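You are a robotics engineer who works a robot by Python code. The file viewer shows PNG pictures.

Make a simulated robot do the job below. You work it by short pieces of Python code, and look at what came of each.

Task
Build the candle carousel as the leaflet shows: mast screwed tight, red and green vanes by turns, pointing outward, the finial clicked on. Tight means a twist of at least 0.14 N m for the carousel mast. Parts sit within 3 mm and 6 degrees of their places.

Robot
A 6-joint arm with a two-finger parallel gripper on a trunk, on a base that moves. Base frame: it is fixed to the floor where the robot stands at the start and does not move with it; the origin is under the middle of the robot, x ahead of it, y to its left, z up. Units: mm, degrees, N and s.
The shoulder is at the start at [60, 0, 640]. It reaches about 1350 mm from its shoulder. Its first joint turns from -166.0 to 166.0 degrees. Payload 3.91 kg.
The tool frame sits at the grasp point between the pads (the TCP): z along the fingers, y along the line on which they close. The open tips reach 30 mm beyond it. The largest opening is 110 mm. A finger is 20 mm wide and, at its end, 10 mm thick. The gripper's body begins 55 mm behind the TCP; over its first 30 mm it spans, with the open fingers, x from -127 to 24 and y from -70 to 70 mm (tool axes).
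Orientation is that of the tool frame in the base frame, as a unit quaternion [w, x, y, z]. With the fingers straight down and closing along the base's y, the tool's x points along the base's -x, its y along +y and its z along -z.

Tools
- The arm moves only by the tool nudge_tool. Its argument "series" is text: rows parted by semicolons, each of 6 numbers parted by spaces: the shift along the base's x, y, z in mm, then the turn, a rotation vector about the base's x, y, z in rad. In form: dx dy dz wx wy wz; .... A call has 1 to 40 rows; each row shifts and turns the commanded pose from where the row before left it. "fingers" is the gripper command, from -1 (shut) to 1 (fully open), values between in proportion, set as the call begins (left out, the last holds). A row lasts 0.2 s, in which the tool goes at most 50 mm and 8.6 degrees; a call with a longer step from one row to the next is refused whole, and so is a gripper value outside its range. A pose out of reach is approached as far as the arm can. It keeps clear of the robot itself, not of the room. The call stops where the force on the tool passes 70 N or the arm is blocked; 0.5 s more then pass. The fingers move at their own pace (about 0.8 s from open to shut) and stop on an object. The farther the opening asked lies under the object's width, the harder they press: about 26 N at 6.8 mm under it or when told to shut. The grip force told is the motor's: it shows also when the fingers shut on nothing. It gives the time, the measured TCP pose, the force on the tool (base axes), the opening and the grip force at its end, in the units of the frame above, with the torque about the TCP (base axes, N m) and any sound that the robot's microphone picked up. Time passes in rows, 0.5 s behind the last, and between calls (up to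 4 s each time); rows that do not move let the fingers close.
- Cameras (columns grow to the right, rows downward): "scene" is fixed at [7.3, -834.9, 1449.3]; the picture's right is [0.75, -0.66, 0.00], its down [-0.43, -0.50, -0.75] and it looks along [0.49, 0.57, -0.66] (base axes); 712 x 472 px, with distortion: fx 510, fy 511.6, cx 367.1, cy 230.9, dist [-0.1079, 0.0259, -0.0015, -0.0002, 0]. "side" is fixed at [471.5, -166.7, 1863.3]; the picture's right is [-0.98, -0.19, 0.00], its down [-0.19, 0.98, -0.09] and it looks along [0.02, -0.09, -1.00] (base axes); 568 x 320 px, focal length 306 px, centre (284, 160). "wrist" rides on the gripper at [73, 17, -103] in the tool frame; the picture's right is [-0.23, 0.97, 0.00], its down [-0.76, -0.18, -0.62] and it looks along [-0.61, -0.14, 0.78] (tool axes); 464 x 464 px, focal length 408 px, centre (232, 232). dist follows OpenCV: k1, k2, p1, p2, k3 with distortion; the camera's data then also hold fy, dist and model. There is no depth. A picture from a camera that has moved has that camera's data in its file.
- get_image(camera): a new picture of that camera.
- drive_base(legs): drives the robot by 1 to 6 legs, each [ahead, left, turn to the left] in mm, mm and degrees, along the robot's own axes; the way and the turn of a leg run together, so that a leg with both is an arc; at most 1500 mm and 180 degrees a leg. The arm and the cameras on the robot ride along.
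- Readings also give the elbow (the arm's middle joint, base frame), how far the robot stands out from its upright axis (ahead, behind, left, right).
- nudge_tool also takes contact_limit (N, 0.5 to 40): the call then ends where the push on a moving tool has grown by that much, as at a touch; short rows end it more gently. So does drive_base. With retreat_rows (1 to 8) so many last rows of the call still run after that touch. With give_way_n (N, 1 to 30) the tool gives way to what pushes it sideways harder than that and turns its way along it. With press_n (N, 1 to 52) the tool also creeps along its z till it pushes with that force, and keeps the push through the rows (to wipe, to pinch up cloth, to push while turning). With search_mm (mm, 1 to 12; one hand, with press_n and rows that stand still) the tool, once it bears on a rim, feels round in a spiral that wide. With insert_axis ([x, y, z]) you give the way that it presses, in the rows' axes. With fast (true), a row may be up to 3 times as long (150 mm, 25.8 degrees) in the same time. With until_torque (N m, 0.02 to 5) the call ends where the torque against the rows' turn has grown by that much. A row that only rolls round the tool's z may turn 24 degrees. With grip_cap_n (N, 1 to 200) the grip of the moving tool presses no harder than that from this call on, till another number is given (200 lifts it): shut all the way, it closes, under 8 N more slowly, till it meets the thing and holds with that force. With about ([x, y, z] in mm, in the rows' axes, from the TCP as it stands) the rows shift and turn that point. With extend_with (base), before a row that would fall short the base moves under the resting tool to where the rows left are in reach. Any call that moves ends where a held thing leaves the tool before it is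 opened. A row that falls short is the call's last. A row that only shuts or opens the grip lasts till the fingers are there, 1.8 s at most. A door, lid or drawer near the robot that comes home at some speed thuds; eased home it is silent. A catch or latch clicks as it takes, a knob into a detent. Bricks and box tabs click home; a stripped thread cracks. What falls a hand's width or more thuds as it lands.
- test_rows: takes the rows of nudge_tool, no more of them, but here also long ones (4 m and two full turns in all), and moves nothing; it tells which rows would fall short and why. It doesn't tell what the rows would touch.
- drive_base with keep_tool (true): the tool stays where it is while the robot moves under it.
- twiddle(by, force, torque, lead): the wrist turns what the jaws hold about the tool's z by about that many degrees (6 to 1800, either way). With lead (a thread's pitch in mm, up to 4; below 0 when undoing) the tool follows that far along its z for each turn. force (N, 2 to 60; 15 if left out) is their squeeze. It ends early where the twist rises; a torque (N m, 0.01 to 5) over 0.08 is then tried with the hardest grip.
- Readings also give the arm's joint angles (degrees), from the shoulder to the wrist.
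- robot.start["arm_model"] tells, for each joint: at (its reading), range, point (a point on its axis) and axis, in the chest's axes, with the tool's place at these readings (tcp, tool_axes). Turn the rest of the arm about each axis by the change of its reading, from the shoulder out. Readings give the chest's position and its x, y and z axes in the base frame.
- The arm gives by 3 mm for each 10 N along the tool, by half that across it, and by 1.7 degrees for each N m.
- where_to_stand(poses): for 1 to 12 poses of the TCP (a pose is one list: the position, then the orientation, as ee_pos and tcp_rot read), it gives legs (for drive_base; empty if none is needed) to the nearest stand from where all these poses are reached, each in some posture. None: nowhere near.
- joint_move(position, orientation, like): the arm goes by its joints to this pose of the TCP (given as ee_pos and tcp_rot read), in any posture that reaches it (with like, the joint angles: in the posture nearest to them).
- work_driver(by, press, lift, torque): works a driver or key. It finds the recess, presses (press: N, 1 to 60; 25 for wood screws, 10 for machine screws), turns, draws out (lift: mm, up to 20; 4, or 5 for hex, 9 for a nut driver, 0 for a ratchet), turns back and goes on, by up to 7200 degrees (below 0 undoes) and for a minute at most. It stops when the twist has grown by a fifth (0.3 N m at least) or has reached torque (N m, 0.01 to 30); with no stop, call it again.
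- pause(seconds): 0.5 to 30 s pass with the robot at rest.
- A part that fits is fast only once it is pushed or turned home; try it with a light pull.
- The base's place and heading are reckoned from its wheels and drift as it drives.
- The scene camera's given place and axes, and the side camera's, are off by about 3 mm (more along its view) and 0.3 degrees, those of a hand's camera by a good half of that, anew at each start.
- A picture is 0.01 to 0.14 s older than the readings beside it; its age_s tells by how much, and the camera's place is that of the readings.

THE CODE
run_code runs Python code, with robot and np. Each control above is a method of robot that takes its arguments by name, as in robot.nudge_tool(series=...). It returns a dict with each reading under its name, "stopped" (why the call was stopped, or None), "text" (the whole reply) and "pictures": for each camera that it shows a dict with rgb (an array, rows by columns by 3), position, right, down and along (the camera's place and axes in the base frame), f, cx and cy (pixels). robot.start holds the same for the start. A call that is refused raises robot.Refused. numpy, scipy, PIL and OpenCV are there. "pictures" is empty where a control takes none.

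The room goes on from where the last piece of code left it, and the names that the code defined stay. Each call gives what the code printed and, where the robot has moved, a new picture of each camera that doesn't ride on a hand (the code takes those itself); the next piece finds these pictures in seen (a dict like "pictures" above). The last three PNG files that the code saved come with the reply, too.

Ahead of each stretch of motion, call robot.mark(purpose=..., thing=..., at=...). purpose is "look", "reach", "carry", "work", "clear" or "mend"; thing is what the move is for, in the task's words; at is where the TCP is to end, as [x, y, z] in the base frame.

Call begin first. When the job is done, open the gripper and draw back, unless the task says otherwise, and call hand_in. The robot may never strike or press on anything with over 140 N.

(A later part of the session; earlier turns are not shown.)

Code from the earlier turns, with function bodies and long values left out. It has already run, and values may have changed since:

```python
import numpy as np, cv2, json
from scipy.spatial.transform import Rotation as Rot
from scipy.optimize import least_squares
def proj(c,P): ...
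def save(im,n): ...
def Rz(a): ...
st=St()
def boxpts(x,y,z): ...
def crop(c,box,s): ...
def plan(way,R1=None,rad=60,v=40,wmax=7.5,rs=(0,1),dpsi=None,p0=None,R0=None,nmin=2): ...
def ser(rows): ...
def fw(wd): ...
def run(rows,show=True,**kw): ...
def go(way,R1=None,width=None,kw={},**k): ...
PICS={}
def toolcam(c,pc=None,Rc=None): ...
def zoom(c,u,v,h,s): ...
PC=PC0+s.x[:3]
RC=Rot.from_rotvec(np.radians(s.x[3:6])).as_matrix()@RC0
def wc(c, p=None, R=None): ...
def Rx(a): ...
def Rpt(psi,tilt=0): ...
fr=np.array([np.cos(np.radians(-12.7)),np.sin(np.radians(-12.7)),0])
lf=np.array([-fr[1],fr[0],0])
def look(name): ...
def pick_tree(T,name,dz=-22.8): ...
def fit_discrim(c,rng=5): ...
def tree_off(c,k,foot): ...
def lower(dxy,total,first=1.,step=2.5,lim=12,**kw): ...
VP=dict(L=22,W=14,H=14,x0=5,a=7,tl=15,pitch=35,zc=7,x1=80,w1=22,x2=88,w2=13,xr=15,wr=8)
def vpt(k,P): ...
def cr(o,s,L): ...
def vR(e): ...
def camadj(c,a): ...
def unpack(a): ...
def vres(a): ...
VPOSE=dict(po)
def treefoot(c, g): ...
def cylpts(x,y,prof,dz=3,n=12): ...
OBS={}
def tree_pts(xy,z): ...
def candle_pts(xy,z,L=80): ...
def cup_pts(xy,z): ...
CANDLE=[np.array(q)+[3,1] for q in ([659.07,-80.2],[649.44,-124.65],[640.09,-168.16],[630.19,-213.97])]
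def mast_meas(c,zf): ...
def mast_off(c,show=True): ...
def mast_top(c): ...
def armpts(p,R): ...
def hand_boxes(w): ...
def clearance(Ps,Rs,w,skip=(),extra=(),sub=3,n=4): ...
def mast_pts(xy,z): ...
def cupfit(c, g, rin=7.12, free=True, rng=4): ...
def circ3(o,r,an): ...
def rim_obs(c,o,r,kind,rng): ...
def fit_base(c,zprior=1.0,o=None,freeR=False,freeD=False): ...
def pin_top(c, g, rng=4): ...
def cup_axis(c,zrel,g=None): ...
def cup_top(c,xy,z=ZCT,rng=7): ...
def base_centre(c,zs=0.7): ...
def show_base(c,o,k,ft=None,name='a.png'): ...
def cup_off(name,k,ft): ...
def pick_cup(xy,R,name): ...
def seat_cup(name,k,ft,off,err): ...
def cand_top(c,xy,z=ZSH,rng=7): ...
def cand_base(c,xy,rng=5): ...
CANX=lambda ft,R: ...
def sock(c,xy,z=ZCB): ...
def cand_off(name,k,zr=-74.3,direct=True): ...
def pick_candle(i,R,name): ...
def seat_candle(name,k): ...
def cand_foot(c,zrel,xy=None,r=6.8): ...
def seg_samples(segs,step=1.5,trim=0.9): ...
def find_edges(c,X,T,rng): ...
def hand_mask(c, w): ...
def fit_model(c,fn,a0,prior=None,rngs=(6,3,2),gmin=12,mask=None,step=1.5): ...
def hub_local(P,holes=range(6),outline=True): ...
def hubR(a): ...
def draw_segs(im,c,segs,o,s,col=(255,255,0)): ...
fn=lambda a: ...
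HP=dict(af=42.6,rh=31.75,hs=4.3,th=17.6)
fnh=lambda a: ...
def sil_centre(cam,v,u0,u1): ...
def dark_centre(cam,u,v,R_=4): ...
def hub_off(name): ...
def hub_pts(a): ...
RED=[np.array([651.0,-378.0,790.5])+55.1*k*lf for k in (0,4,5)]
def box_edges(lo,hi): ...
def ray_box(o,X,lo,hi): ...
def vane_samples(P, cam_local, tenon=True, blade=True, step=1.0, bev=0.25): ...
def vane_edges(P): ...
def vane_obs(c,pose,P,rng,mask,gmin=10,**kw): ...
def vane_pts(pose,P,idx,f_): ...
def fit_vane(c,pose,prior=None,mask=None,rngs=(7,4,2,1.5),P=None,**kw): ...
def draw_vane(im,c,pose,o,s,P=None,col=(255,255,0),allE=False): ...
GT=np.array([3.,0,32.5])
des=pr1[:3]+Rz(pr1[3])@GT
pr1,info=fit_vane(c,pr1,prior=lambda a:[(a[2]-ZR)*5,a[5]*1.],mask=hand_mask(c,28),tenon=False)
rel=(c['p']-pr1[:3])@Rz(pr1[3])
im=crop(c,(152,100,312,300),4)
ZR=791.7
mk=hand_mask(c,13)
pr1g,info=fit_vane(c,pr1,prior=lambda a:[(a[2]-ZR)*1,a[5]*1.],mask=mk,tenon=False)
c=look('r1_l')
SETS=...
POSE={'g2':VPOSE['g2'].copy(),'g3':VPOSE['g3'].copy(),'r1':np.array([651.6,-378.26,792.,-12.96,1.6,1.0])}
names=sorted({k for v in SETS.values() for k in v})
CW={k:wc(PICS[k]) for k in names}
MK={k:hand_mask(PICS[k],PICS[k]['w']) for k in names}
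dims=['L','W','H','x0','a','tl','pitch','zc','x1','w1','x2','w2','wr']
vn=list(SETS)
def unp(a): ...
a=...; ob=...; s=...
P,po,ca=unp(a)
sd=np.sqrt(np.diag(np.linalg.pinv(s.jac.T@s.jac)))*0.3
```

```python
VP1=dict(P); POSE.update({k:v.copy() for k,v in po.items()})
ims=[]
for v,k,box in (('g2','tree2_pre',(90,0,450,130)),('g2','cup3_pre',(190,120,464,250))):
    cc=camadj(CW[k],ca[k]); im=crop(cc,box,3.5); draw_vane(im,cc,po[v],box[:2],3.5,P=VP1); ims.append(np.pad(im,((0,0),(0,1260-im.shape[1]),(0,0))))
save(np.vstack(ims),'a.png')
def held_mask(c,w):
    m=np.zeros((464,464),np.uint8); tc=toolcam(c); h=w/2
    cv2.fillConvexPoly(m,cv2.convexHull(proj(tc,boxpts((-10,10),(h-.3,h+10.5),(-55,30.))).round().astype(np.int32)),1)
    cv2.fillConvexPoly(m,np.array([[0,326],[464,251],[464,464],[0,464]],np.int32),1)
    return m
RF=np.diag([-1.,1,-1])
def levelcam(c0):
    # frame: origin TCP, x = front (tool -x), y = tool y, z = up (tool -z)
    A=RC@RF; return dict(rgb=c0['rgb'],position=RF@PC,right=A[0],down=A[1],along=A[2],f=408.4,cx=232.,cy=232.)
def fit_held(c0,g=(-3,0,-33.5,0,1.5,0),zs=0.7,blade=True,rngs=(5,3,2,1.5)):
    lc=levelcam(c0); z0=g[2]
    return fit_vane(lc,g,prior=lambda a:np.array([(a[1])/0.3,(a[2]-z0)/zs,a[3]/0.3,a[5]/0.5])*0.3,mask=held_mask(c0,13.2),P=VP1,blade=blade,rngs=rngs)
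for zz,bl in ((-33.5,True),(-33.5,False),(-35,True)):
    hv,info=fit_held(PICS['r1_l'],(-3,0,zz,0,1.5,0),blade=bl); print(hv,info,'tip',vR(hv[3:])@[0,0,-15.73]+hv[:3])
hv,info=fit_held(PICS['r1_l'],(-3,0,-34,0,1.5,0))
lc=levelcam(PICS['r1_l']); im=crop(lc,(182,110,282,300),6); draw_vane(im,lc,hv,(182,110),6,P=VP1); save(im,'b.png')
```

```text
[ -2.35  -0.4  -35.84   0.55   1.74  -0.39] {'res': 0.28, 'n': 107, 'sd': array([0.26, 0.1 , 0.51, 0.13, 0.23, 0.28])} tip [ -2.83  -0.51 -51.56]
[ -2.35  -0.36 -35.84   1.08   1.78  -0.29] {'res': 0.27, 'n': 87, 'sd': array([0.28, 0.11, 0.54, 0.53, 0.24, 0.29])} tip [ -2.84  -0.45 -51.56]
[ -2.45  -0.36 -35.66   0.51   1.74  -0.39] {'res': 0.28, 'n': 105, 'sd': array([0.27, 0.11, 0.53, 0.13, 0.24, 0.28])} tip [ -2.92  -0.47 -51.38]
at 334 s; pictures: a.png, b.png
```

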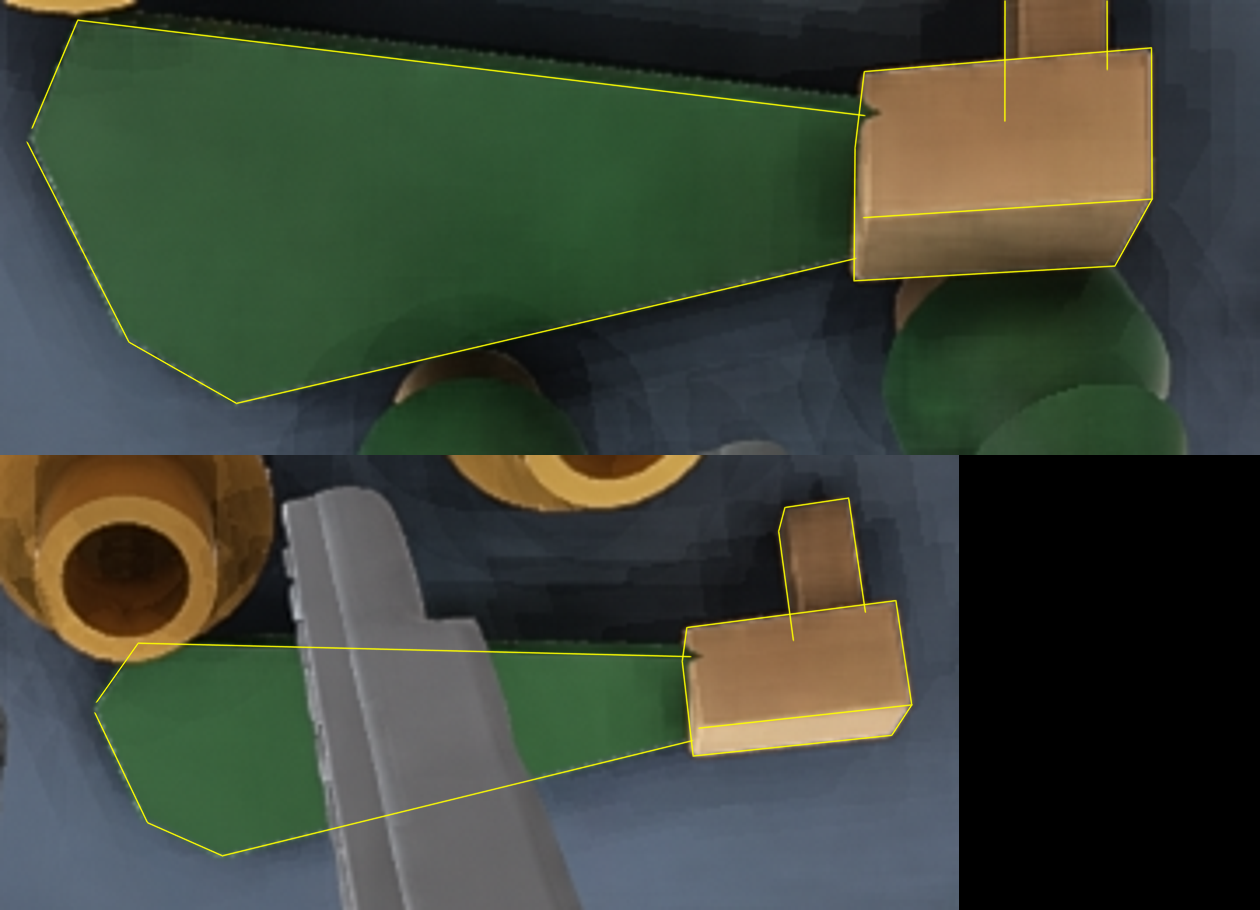

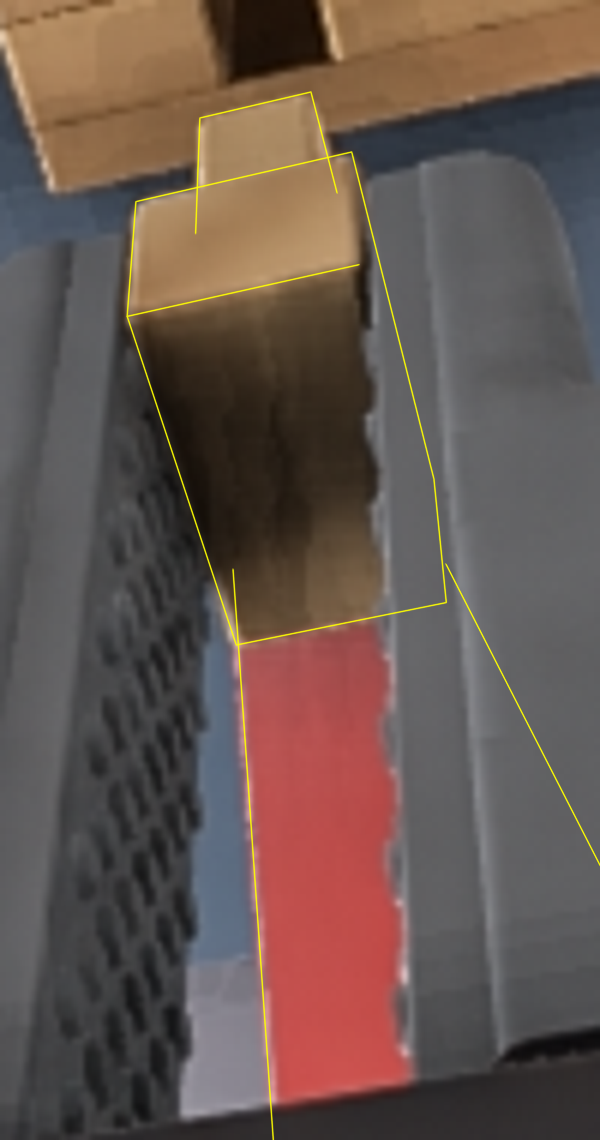

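```python
VP.update(VP1)
def held_world(c,hv):
    Rv=c['R']@RF@vR(hv[3:]); o=c['p']+c['R']@RF@hv[:3]; return o,Rv
def tcp_for(hv,o,Rv):
    R=Rv@vR(hv[3:]).T@RF; return o-R@RF@hv[:3],R
def VANEX(hv):
    o=RF@hv[:3]; return [((o[0]-18,o[0]+7),(-7,7),(o[2]-14,o[2])),((o[0]-4,o[0]+4),(-4,4),(o[2],o[2]+16)),((o[0]-55,o[0]-18),(-14,14),(o[2]-15,o[2]+1)),((o[0]-98,o[0]-55),(-21,21),(o[2]-19,o[2]+6))]
HUBP=np.array([481.8,-562.2,997.4,-12.6,0,0])
def hole(a,k): return a[:3]+hubR(a)@Rz(60*k)@[HP['rh'],0,0]
lc=levelcam(PICS['r1_l'])
hv,info=fit_vane(lc,(-3,0,-34.8,0,1.7,0),prior=lambda a:np.array([(a[1])/0.3,(a[2]+34.8)/0.05,a[3]/0.1,a[5]/0.3])*0.3,mask=held_mask(PICS['r1_l'],13.2),blade=False,rngs=(3,2,1.5)); print(hv,info)
hv[3]=0;hv[5]=0
tg,R=tcp_for(hv,hole(HUBP,0)+[0,0,15.73+12],Rz(-12.6)); p=st.cp.copy()
rows,Ps,Rs=plan([[p[0]-15,p[1]-20,1000],[tg[0]+45,tg[1]+55,1095],[tg[0],tg[1],1085],tg],R,rad=[80,50,16],v=38)
cl=clearance(Ps,Rs,13.5,extra=VANEX(hv)); print(len(rows),cl)
if cl[0][1][0]>8:
    run(rows); c=look('r1_o'); save(crop(c,(0,0,464,330),3),'a.png')
```

```text
[ -2.88  -0.22 -34.81   0.06   1.64  -0.56] {'res': 0.29, 'n': 88, 'sd': array([0.06, 0.05, 0.05, 0.16, 0.24, 0.29])}
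13 [('hub', (12.0, 11, 13)), ('mast', (27.0, 11, 13)), ('candright', (106.3, 0, 0)), ('candfar', (137.1, 11, 13))]
t 337.2 p [ 514.  -571.2 1061.6] psi -12.74 z [0.0274, -0.0071, -0.9996] F [-0.5, -0.5, 0.3] T [0.04, -0.02, 0.0] w 13.0 gf 26.1 stop None | cmd-p [ 0.67  1.87 -1.59] J [51.8, 12.6, 0.0, 75.9, 1.0, 90.1, -38.9]
    ["joints allow a turn about the tool's z of: [210.0, -130.0]"]
r1_o tcp [ 514.38 -570.25 1061.12] est-cmd [-0.29 -0.93  1.11]
at 337 s; pictures: scene, side, a.png
```

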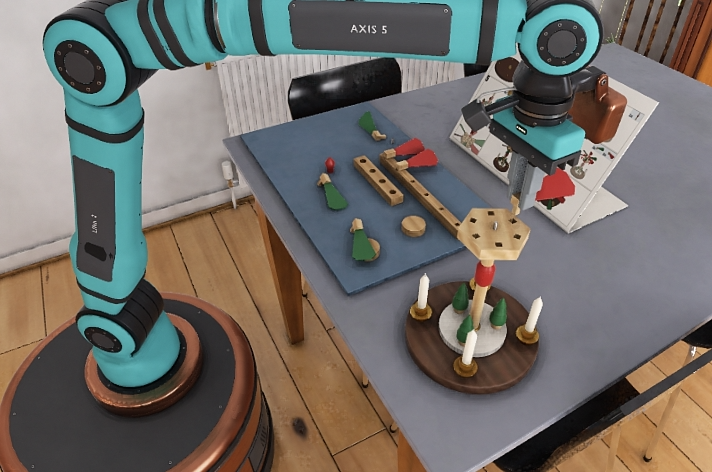

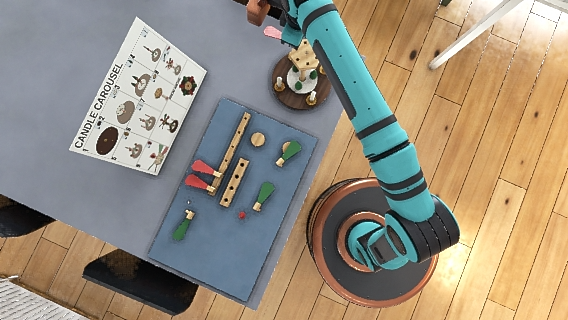

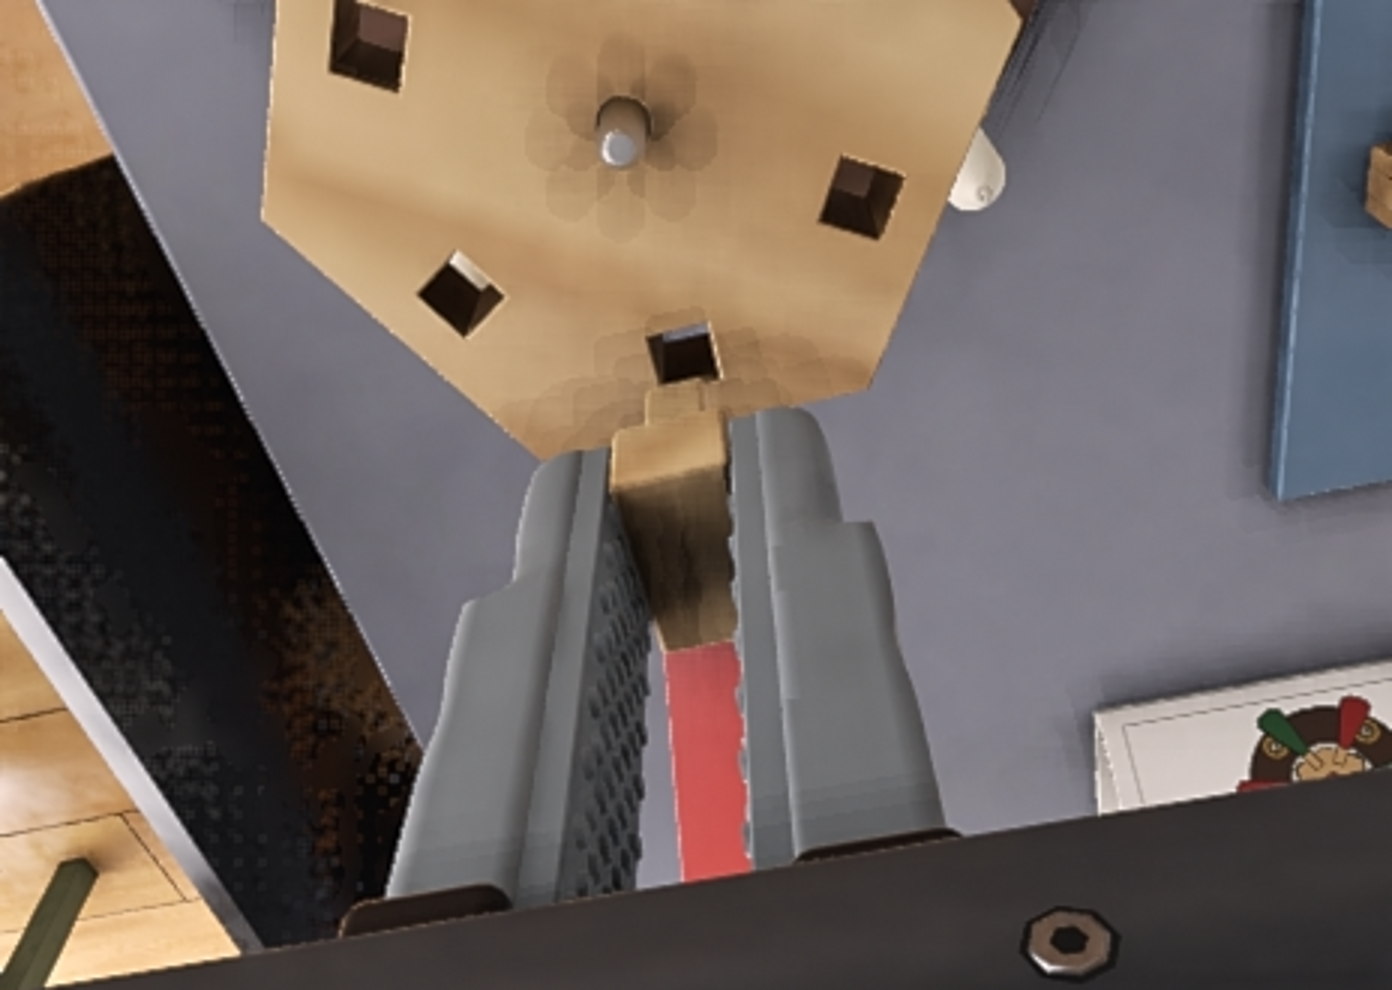

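```python
PLACED={}
def vane_hull_pts(o,Rv,grow=0.8):
    P=VP; B=boxpts((-P['x0']-grow,P['L']-P['x0']+grow),(-P['W']/2-grow,P['W']/2+grow),(0,P['H']+grow)); T=boxpts((-4.6,4.6),(-4.6,4.6),(-16.5,0))
    Lb=np.array([vpt((k,s_,t_),P) for k in 'RME' for s_ in (1,-1) for t_ in (2,-3)])
    return [X@Rv.T+o for X in (B,T,Lb)]
def scene_mask(c,w,hv=None,a=None):
    m=hand_mask(c,w); parts=[]
    if hv is not None: parts+=vane_hull_pts(*held_world(c,hv))
    a=HUBP if a is None else a
    for k in PLACED:
        h_=vane_hull_pts(hole(a,k),hubR(a)@Rz(60*k),grow=1.2); parts+=[h_[0],h_[2]]
    for X in parts:
        q=(X-c['position'])@c['along']
        if (q>5).all(): cv2.fillConvexPoly(m,cv2.convexHull(np.clip(proj(c,X),-2000,2000).round().astype(np.int32)),1)
    return m
def fit_hub(c,w,hv=None,a=None,rngs=(7,4,2)):
    a=HUBP if a is None else a
    pr=lambda b:np.array([b[4]/0.4,b[5]/0.4,(b[2]-997.4)/1.5])*0.3
    a,info=fit_model(c,fnh,a,prior=pr,mask=scene_mask(c,w,hv,a),rngs=rngs[:-1])
    return fit_model(c,fnh,a,prior=pr,mask=scene_mask(c,w,hv,a),rngs=rngs[-1:])
def vane_off(name,k,hv):
    global HUBP
    c=look(name); a,info=fit_hub(c,13.2,hv); HUBP=a.copy(); HUBP[4:]=0
    o,Rv=held_world(c,hv); tip=o+Rv@[0,0,-VP['tl']]; off=hole(a,k)-tip
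    Rrel=(hubR(a)@Rz(60*k)).T@Rv; e=Rot.from_matrix(Rrel).as_euler('ZYX',degrees=True)
    print('hub',a,info['res'],info['n'],'\n  off',off,'rad/tan',off@Rz(a[3]+60*k)[:,:2],'vane yaw,pitch,roll rel',e)
    u,v=proj(c,tip)[0]; oo=np.array([u-45,v-45]); im=zoom(c,u,v,45,8); draw_segs(im,c,fnh(a),oo,8,col=(0,255,255))
    draw_vane(im,c,np.r_[o,Rot.from_matrix(Rv).as_euler('ZYX',degrees=True)],oo,8); save(im,'a.png')
    return c,off,e
c,off,e=vane_off('r1_o',0,hv)
d_=off[:2]+0.4*c['err'][:2]; dz=off[2]+3
run([np.r_[d_,dz*0.4,0,0,np.radians(-e[0])],[0,0,dz*0.4,0,0,0],[0,0,dz*0.2,0,0,0]],show=False)
c,off,e=vane_off('r1_n',0,hv)
```

```text
r1_o tcp [ 514.38 -570.25 1061.12] est-cmd [-0.29 -0.93  1.11]
hub [ 480.68 -562.42  997.33  -12.72   -0.38    0.13] 0.15 156 
  off [ -0.71   0.64 -13.22] rad/tan [-0.84  0.47] vane yaw,pitch,roll rel [-0.07  0.1   0.36]
r1_n tcp [ 514.28 -569.02 1049.72] est-cmd [ 0.44  0.03 -0.07]
hub [ 481.49 -561.86  997.35  -12.62   -0.44    0.06] 0.15 152 
  off [ 0.13  0.02 -1.75] rad/tan [0.12 0.05] vane yaw,pitch,roll rel [-0.13  0.1   0.43]
at 338 s; pictures: scene, side, a.png
```

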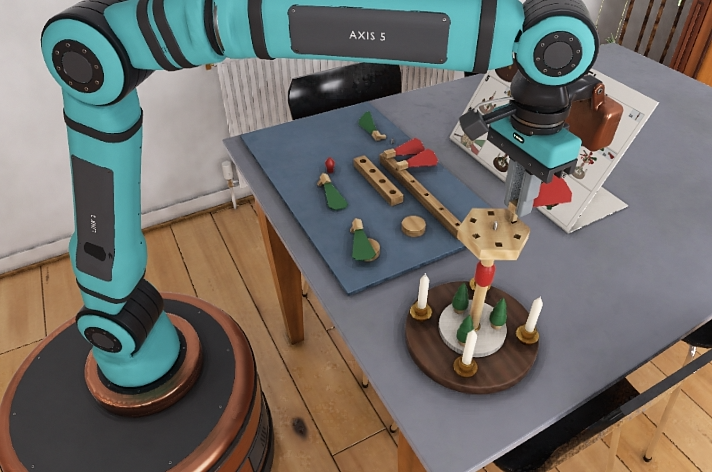

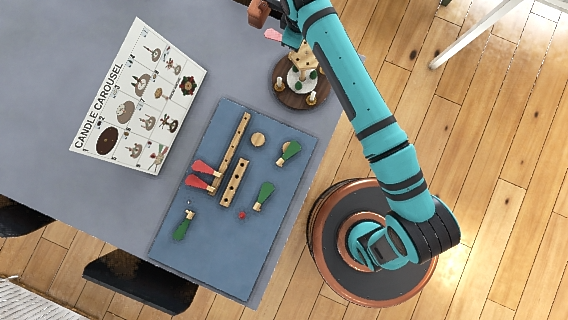

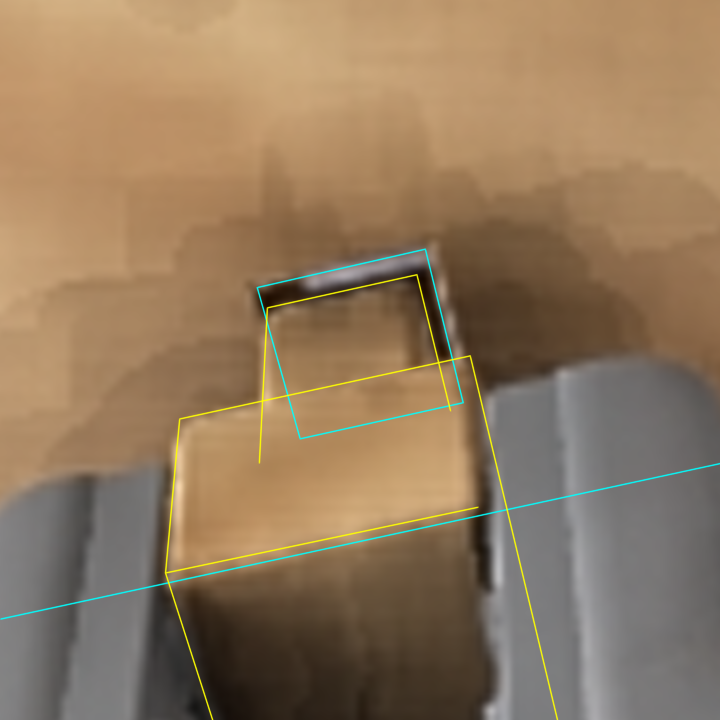

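```python
r=lower(0.3*lf[:2]+[0.1,0],20,first=0.3,step=2.0,lim=6)
c,off,e=vane_off('r1_d',0,hv); print('block above hub',-off[2]+VP['tl'])
```

```text
t 340.8 p [ 514.  -568.4 1030.8] psi -12.74 z [0.0274, -0.0071, -0.9996] F [2.0, -1.7, 5.1] T [-0.04, 0.0, 0.06] w 13.0 gf 26.3 stop None | cmd-p [ 0.01 -0.36 -1.01] J [51.7, 12.2, 0.0, 79.6, 1.0, 86.8, -38.9]
    ["joints allow a turn about the tool's z of: [210.0, -130.0]"]
r1_d tcp [ 514.13 -568.22 1030.64] est-cmd [0.12 0.54 0.85]
hub [ 480.77 -561.8   996.88  -10.93   -0.32    1.19] 0.1 154 
  off [-0.26  0.22 16.23] rad/tan [-0.3   0.17] vane yaw,pitch,roll rel [-1.84 -1.04  0.52]
block above hub -0.5004647776142193
at 341 s; pictures: scene, side, a.png
```

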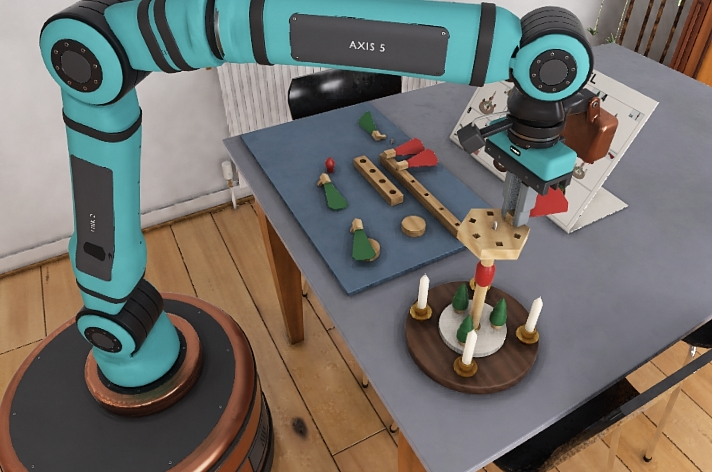

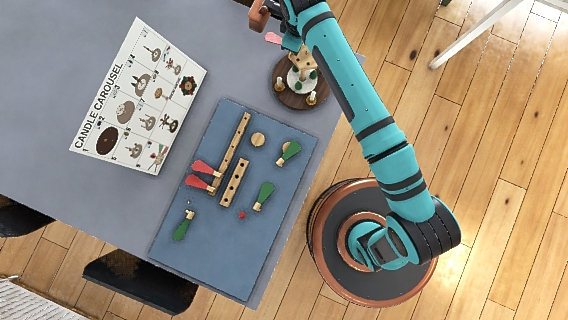

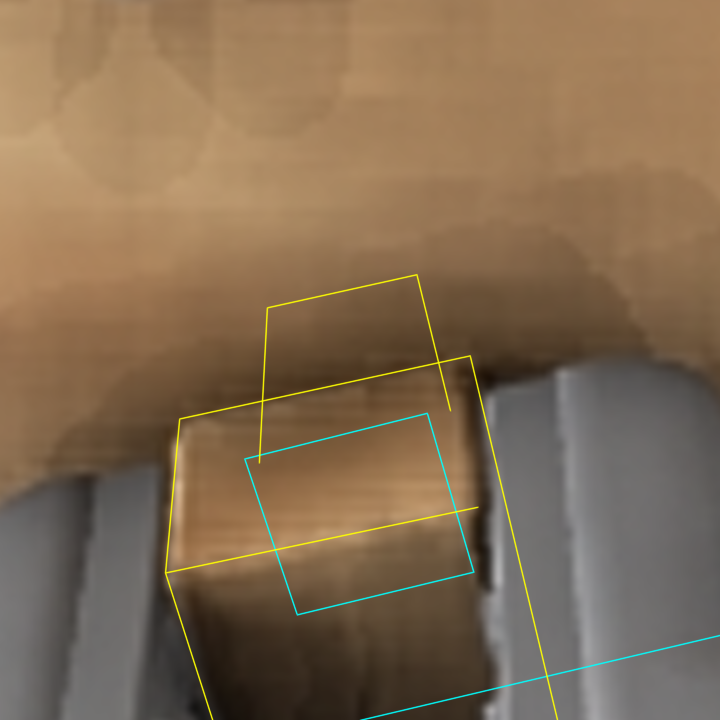

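```python
def vane_cloud(o,Rv):
    P=VP; pts=[np.array([x,y,z]) for x in np.linspace(-6.8,17.6,6) for y in (-6.75,0,6.75) for z in (0,7,13.6)]
    for x in np.linspace(18,97,17):
        w_=np.interp(x,[17.5,87.5,97],[7.5,23,13])
        for s_ in np.linspace(-1,1,5): pts.append(np.array([x,s_*w_*np.cos(.48),7.2+s_*w_*np.sin(.48)]))
    return np.array(pts)@Rv.T+o
def place_obs(k,name): PLACED[k]=name; OBS['v%d'%k]=vane_cloud(hole(HUBP,k),Rz(HUBP[3]+60*k))
HUBP=np.array([481.3,-562.1,997.3,-11.5,0,0]); place_obs(0,'r1')
OBS['finial']=cylpts(594,-41,[(770,8),(783,8),(783.1,11.5),(800,11.5),(810,3)])
def slab(c0,L,W_,z0,z1): return np.array([np.r_[c0[:2],0]+a_*lf+b_*fr+[0,0,z] for a_ in np.linspace(-L/2,L/2,int(L/8)) for b_ in (-W_/2,0,W_/2) for z in (z0,z1)])
OBS['crack']=slab((CANDLE[1]+CANDLE[2])/2,176,30,775,787); OBS['vrack']=slab(RED[0]+137.7*lf,305,20,778,790.4)
OBS['stand']=cylpts(594,-314,[(770,20),(785.5,20)]); OBS['mastpin']=cylpts(788,-51,[(770,3),(785,3)])
RED=[np.array([652.6,-378.6,790.4])+55.1*k*lf for k in (0,4,5)]
OBS['r2']=vane_cloud(RED[1],Rz(-12.7)); OBS['r3']=vane_cloud(RED[2],Rz(-12.7))
OBS['g2']=vane_cloud(POSE['g2'][:3],vR(POSE['g2'][3:]))
def low_point(p,R,w):
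    return min(((boxpts(*b)@R.T+p)[:,2].min(),i) for i,b in enumerate(hand_boxes(w)))
HV0=np.array([-3.,0,-33.5,0,0,0])
g3=POSE['g3']; tg,R=tcp_for(HV0,g3[:3],vR(g3[3:])); print(tg,R[:,2],low_point(tg,R,24))
p=st.cp.copy(); pre=tg-30*R[:,2]
rows,Ps,Rs=plan([[p[0],p[1],1095],[575,-380,1060],tg-110*R[:,2],pre],R,rad=[38,90,50],rs=(0.1,0.85),dpsi=-107)
print(len(rows),clearance(Ps,Rs,24)); print(robot.test_rows(series=ser(rows))['text'])
```

```text
[ 512.66 -256.14  812.65] [-0.38  0.3  -0.88] (np.float64(775.1521246522913), 4)
24 [('hub', (2.5, 4, 0)), ('v0', (5.0, 4, 0)), ('mast', (24.8, 5, 0)), ('stand', (56.3, 6, 24))]
every row is in reach
at 341 s; pictures: scene, side
```

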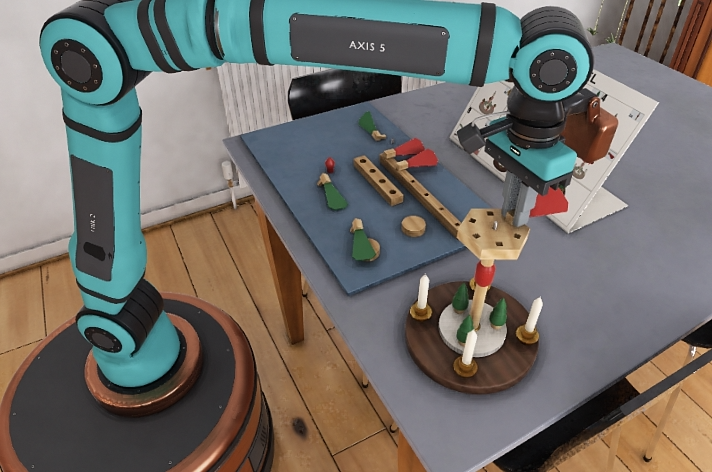

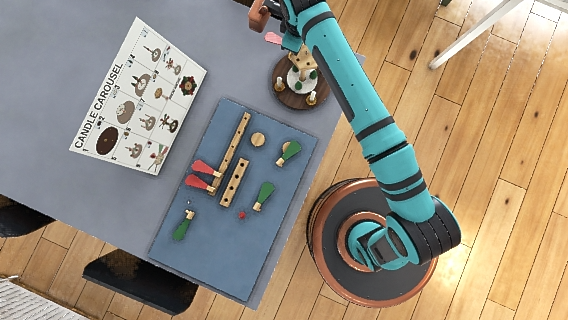

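```python
robot.mark(purpose='clear',thing='red vane',at=[514,-568,1075])
run([[0,0,1.0,0,0,0]],fingers=fw(24),show=False)
p=st.cp.copy()
rows,Ps,Rs=plan([[p[0],p[1],1095],[575,-380,1060],tg-110*R[:,2],pre],R,rad=[38,90,50],rs=(0.1,0.85),dpsi=-107)
cl=clearance(Ps[2:],Rs[2:],24); print(len(rows),cl)
if cl[0][1][0]>12:
    robot.mark(purpose='reach',thing='green vane',at=tg.round().tolist())
    run(rows); c=look('g3_pre')
    pg,info=fit_vane(c,g3,prior=lambda a:np.r_[(a[2]-783.9)/1.0,(a[3:]-g3[3:])/2.]*0.3,mask=hand_mask(c,24),blade=False); print(pg,info)
    im=crop(c,(112,60,352,320),4); draw_vane(im,c,pg,(112,60),4); save(im,'a.png')
```

```text
24 [('v0', (28.3, 5, 0)), ('mast', (40.9, 5, 0)), ('hub', (41.9, 4, 0)), ('stand', (56.3, 6, 22))]
t 347.5 p [ 522.6 -264.   838.7] psi -118.08 z [-0.3867, 0.2917, -0.8748] F [-0.2, 0.4, -0.4] T [0.04, 0.01, 0.02] w 24.0 gf 0.1 stop None | cmd-p [ 1.53 -1.03  0.21] J [30.9, 6.9, 0.0, 109.5, 3.1, 92.3, 87.6]
    ["joints allow a turn about the tool's z of: [80.0, -260.0]"]
g3_pre tcp [ 522.46 -264.08  838.75] est-cmd [-1.67  0.95 -0.16]
[ 498.31 -243.32  782.28 -122.2     4.52  -27.03] {'res': 0.19, 'n': 129, 'sd': array([0.43, 0.09, 0.51, 0.36, 0.4 , 0.38])}
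at 347 s; pictures: scene, side, a.png
```

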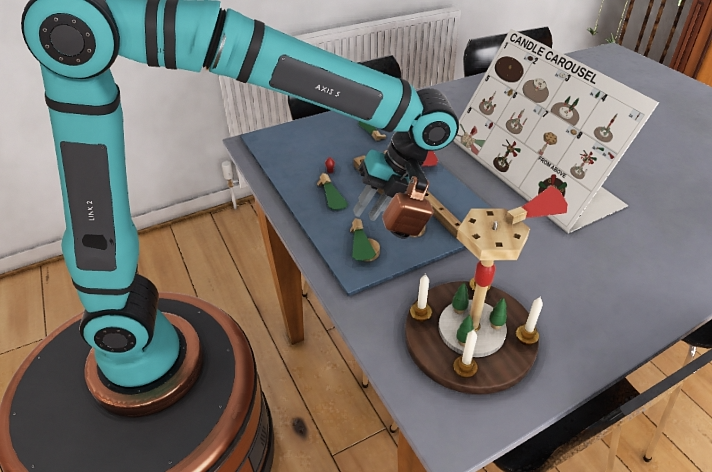

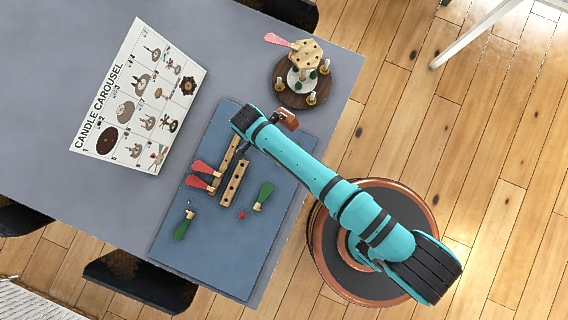

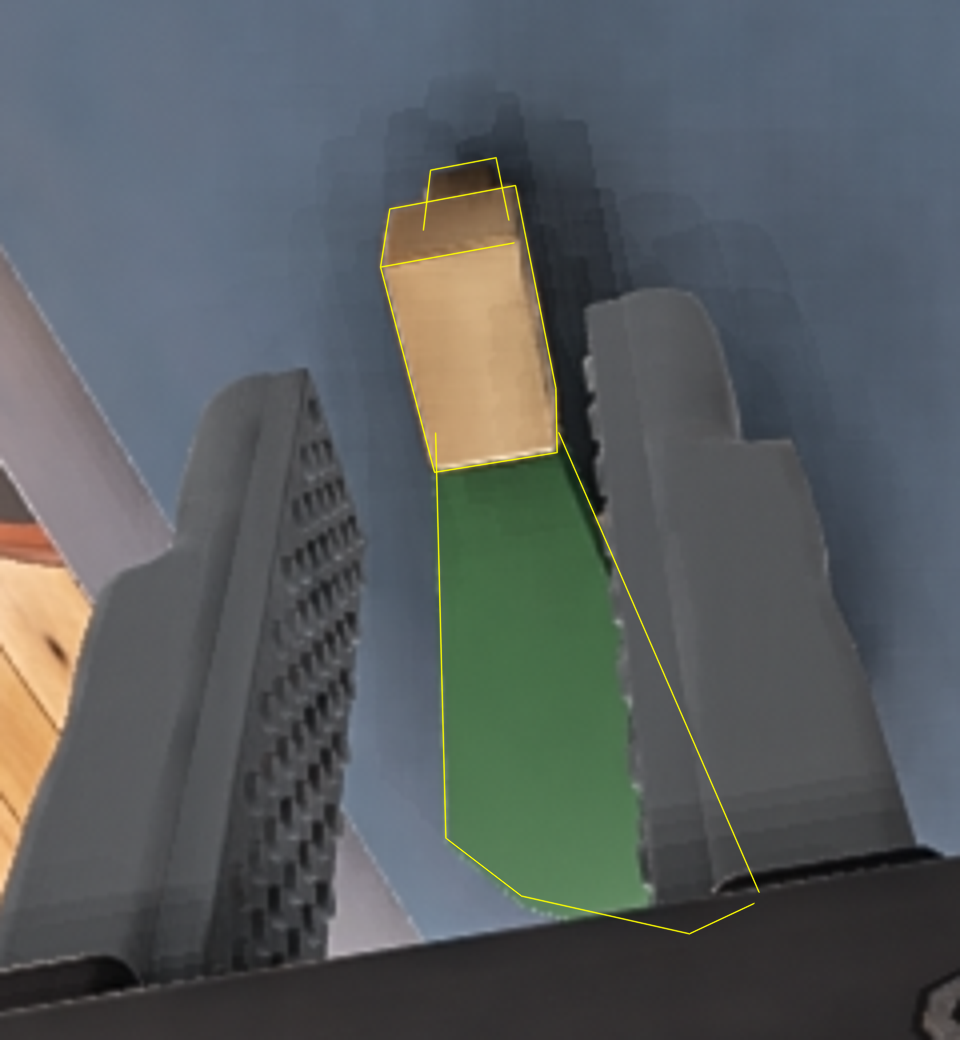

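```python
def grasp_vane(name,pg,zprior,zs=0.6,ok=True):
    c=wc(PICS[name+'_pre']); c['err']=c['p']-st.cp; w_=st.r['width']
    pg,info=fit_vane(c,pg,prior=lambda a:np.r_[(a[2]-zprior)/zs,(a[3:]-pg[3:])/1.]*0.3,mask=hand_mask(c,w_),blade=False,tenon=not name.startswith('r')); print(pg,info)
    e_=pg[3:].copy()
    if name.startswith('r'): e_[1:]=0
    tg,R=tcp_for(HV0,pg[:3],vR(e_))
    go([tg-0.4*c['err']],R,v=15)
    c=look(name+'_at'); p0=pg.copy()
    pg,info=fit_vane(c,pg,prior=lambda a:np.r_[(a[2]-zprior)/zs,(a[3:]-p0[3:])/1.]*0.3,mask=hand_mask(c,w_),blade=False,tenon=not name.startswith('r')); print(pg,info)
    rel=RF@((pg[:3]-c['p'])@c['R']); print('vane in hand frame',rel,Rot.from_matrix(RF@c['R'].T@vR(pg[3:])).as_euler('ZYX',degrees=True))
    im=crop(c,(152,100,312,300),4); draw_vane(im,c,pg,(152,100),4); save(im,'a.png')
    if abs(rel[1])>2.8 or abs(rel[0]+3)>3 or abs(rel[2]+33.5)>2.8: return None
    d_=np.array([rel[0]+3 if abs(rel[0]+3)>1.8 else 0,rel[1] if abs(rel[1])>0.8 else 0,rel[2]+33.5 if abs(rel[2]+33.5)>1.5 else 0])*0.9
    if d_.any(): run([np.r_[c['R']@RF@d_,0,0,0]],show=False)
    run([[0]*6],fingers=-1); c=look(name+'_g')
    im=crop(c,(152,100,312,300),4); save(im,'b.png')
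    return rel-d_
pg[3:]=[-121.3,4.3,-27.8]
rel=grasp_vane('g3',pg,783.4)
```

```text
[ 498.37 -243.32  782.35 -122.2     4.5   -27.03] {'res': 0.2, 'n': 128, 'sd': array([0.43, 0.08, 0.51, 0.35, 0.39, 0.4 ])}
t 348.9 p [ 507.9 -256.5  812. ] psi -119.71 z [-0.3472, 0.3059, -0.8865] F [0.3, 0.2, 0.2] T [0.02, -0.01, 0.0] w 24.0 gf 0.0 stop None | cmd-p [ 1.18  0.17 -0.07] J [31.5, 5.8, 0.0, 113.6, 4.4, 87.5, 88.2]
    ["joints allow a turn about the tool's z of: [80.0, -260.0]"]
g3_at tcp [ 507.93 -255.97  811.73] est-cmd [-1.15  0.35 -0.19]
[ 499.14 -242.93  783.71 -121.95    2.58  -29.15] {'res': 0.28, 'n': 90, 'sd': array([0.29, 0.05, 0.3 , 0.38, 0.34, 0.41])}
vane in hand frame [ -4.03   0.18 -31.88] [-0.88 -2.01 -2.02]
t 350.0 p [ 509.5 -255.7  814.4] psi -119.84 z [-0.3468, 0.3017, -0.8881] F [-0.3, 0.9, -0.4] T [0.0, 0.0, -0.01] w 12.7 gf 26.0 stop None | cmd-p [ 0.09 -1.07 -1.18] J [31.4, 5.9, 0.0, 113.4, 4.4, 87.7, 88.2]
    ['mean force: [-0.14, 0.01, 0.09]', "joints allow a turn about the tool's z of: [80.0, -260.0]"]
g3_g tcp [ 509.24 -255.72  813.26] est-cmd [-0.35  1.05  0.04]
at 350 s; pictures: scene, side, a.png, b.png
```

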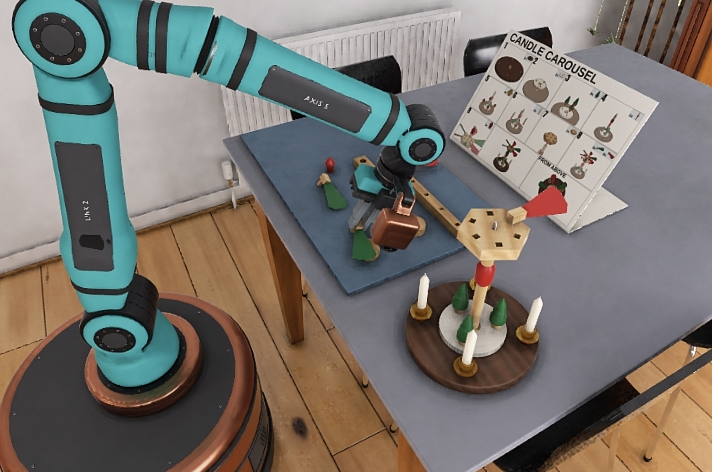

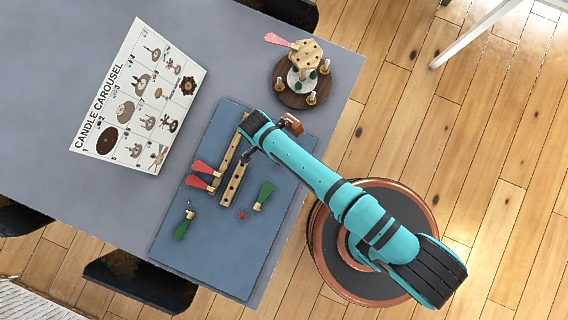

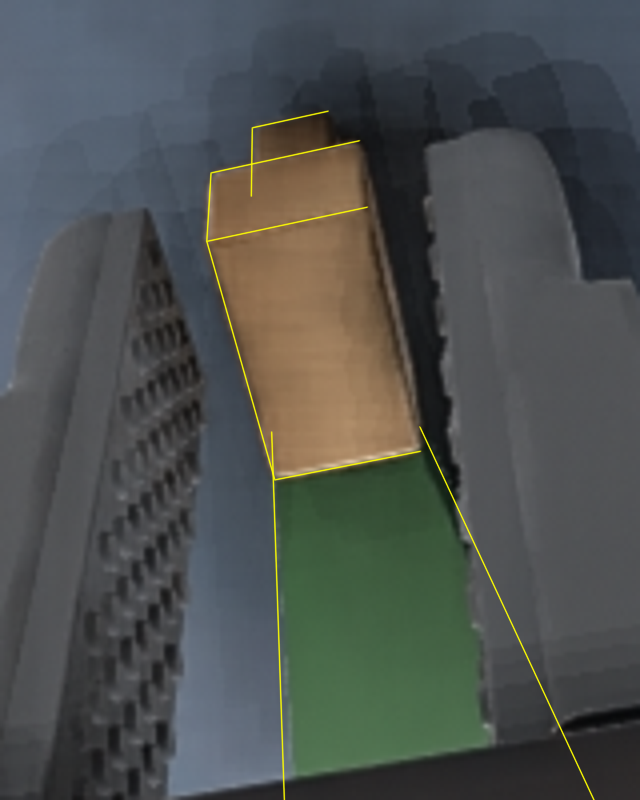

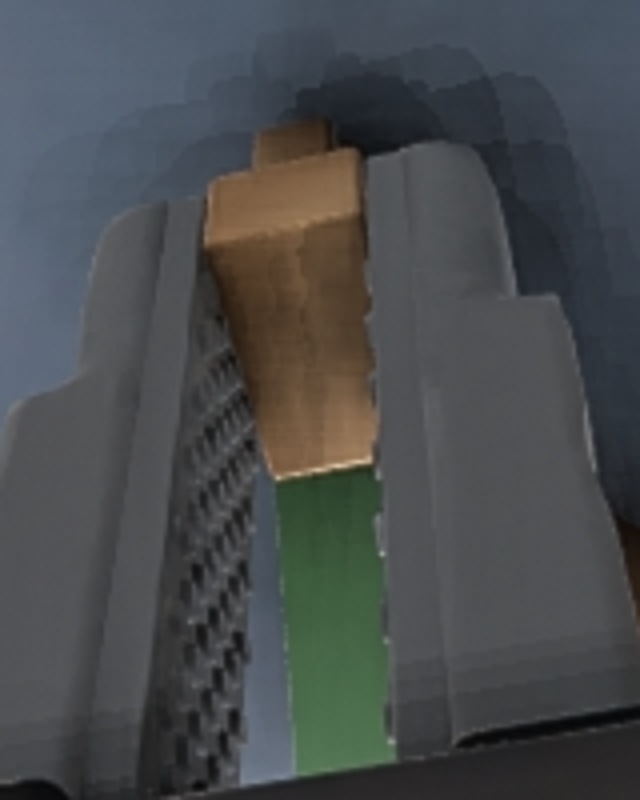

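```python
def held_pose(c0,zg,pitch=0.,bias=1.5,zs=0.8):
    lc=levelcam(c0); mk=held_mask(c0,13.2); g=(-3,-0.25,zg,0,pitch,0)
    pri=lambda z0,s_:(lambda a:np.array([(a[1]+0.25)/0.3,(a[2]-z0)/s_,a[3]/0.15,a[5]/0.3])*0.3)
    a1,i1=fit_vane(lc,g,prior=pri(zg-bias,5),mask=mk,blade=False,rngs=(6,4,2,1.5))
    z=(zg/zs**2+(a1[2]+bias)/0.6**2)/(1/zs**2+1/0.6**2)
    a2,i2=fit_vane(lc,a1,prior=pri(z,0.05),mask=mk,blade=False,rngs=(2,1.5))
    print('free z',round(a1[2]+bias,2),'used',a2,i2['res'],i2['n']); a2[3]=0;a2[5]=0
    return a2
for k_ in ('r1_l','r1_o','r1_n'): held_pose(PICS[k_],-34.3,1.5)
hv=held_pose(PICS['g3_g'],-33.6)
def carry_vane(k,hv,way,rad,dpsi,rs=(0.1,0.85),thing='green vane',lim=8):
    tg,R=tcp_for(hv,hole(HUBP,k)+[0,0,VP['tl']+13],Rz(HUBP[3]+60*k)); p=st.cp.copy()
    rows,Ps,Rs=plan(way(p,tg)+[tg],R,rad=rad,v=38,dpsi=dpsi,rs=rs)
    cl=clearance(Ps[2:],Rs[2:],13.5,extra=VANEX(hv)); print(len(rows),cl); t_=robot.test_rows(series=ser(rows))['text']; print(t_)
    if cl[0][1][0]>lim and t_.startswith('every row'):
        robot.mark(purpose='carry',thing=thing,at=(tg-[0,0,29]).round().tolist()); run(rows); return True
    return False
ok=carry_vane(3,hv,lambda p,tg:[[p[0],p[1],900],[tg[0]+5,tg[1]+130,1105],[tg[0],tg[1],1100]],[50,70,24],-71.5)
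if ok:
    c=look('g3_o0'); hv=held_pose(PICS['g3_o0'],-33.6,hv[4]); c,off,e=vane_off('g3_o',3,hv); save(crop(c,(0,0,464,330),2),'b.png')
```

```text
free z -34.5 used [ -2.43  -0.32 -35.7    1.29   1.78  -0.23] 0.24 88
free z -34.87 used [ -2.26  -0.41 -35.99   1.34   2.03  -0.5 ] 0.22 88
free z -33.94 used [ -2.7   -0.22 -35.29   1.4    3.3   -0.03] 0.25 93
free z -31.6 used [ -3.39  -0.07 -32.33  -0.52  -1.97  -0.7 ] 0.2 85
20 [('hub', (12.9, 11, 18)), ('mast', (23.5, 11, 18)), ('v0', (52.0, 10, 18)), ('g2', (78.5, 11, 0))]
every row is in reach
t 354.6 p [ 445.9 -554.4 1059.5] psi 168.41 z [0.0259, -0.0026, -0.9997] F [0.3, 0.7, -0.2] T [0.0, -0.02, 0.01] w 12.6 gf 25.6 stop None | cmd-p [-0.13 -0.54 -1.28] J [55.6, 7.2, 0.0, 83.0, 1.3, 88.6, 135.9]
    ["joints allow a turn about the tool's z of: [30.0, -300.0]"]
g3_o0 tcp [ 445.34 -554.42 1059.54] est-cmd [-0.42  0.52  1.32]
free z -31.27 used [ -3.52   0.17 -32.12   0.02  -1.66   0.06] 0.42 87
g3_o tcp [ 445.34 -554.42 1059.54] est-cmd [-0.42  0.52  1.32]
hub [ 480.06 -561.6   997.85  -11.      0.28    0.08] 0.1 159 
  off [ -0.73  -0.18 -13.88] rad/tan [0.69 0.32] vane yaw,pitch,roll rel [-0.54  0.06  0.12]
at 355 s; pictures: scene, side, a.png, b.png
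```

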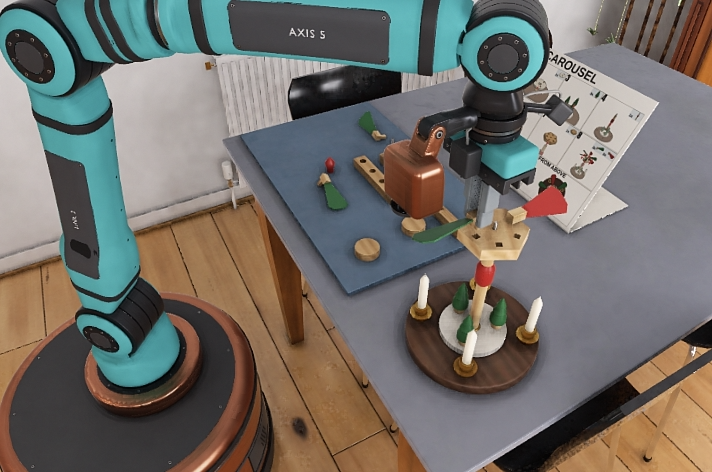

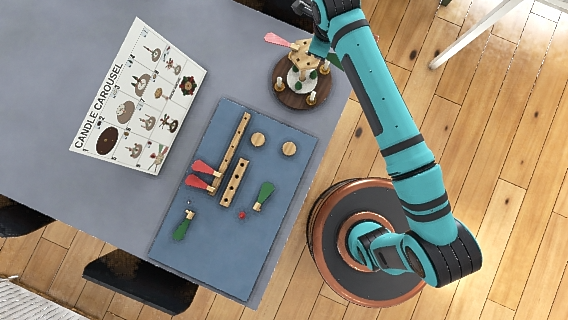

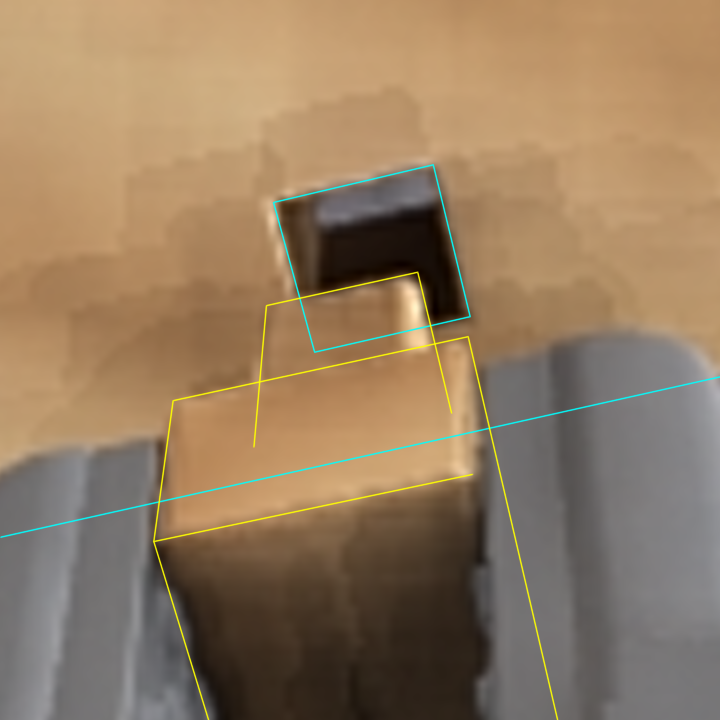

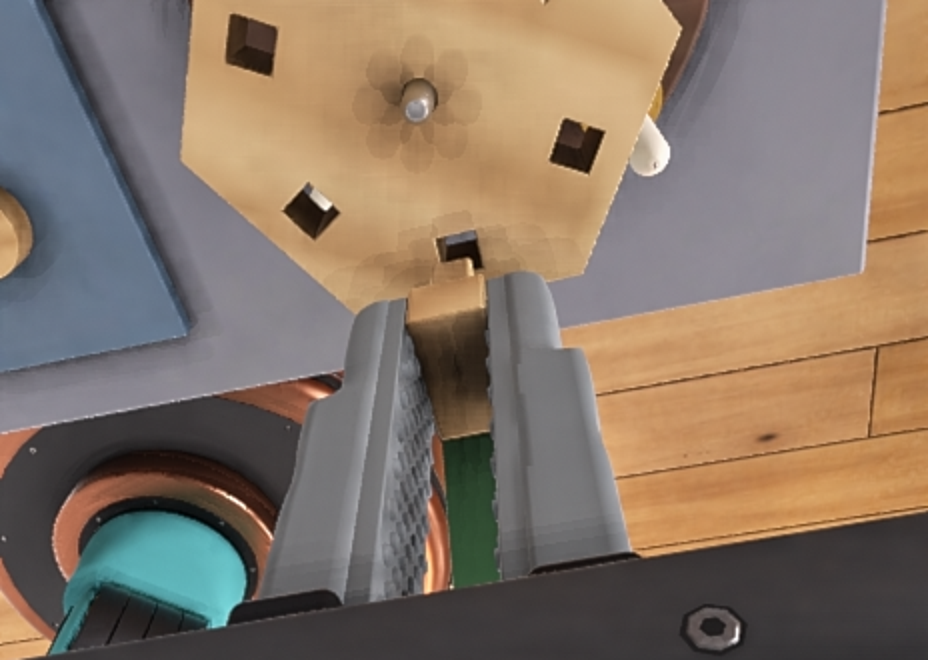

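```python
import inspect
robot.mark(purpose='carry',thing='green vane',at=[445,-555,1030])
d_=off[:2]+0.4*c['err'][:2]; dz=off[2]+3
run([np.r_[d_,dz*.4,0,0,np.radians(-e[0])],[0,0,dz*.4,0,0,0],[0,0,dz*.2,0,0,0]])
c,off,e=vane_off('g3_o2',3,hv); print(c['err'])
```

```text
t 355.8 p [ 443.8 -554.6 1047.7] psi 168.87 z [0.0356, -0.0055, -0.9993] F [-0.2, -0.1, 0.7] T [-0.02, 0.0, 0.01] w 12.6 gf 25.7 stop None | cmd-p [ 1.07 -0.32 -0.35] J [55.8, 6.9, 0.0, 84.6, 1.4, 86.9, 135.2]
    ["joints allow a turn about the tool's z of: [30.0, -300.0]"]
g3_o2 tcp [ 443.9  -554.94 1046.96] est-cmd [-0.97 -0.02 -0.39]
hub [ 480.31 -561.73  997.05  -11.02    0.27   -0.04] 0.1 153 
  off [ 0.58  0.4  -2.21] rad/tan [-0.49 -0.51] vane yaw,pitch,roll rel [-0.05  0.44  0.32]
[-0.97 -0.02 -0.39]
at 356 s; pictures: scene, side, a.png
```

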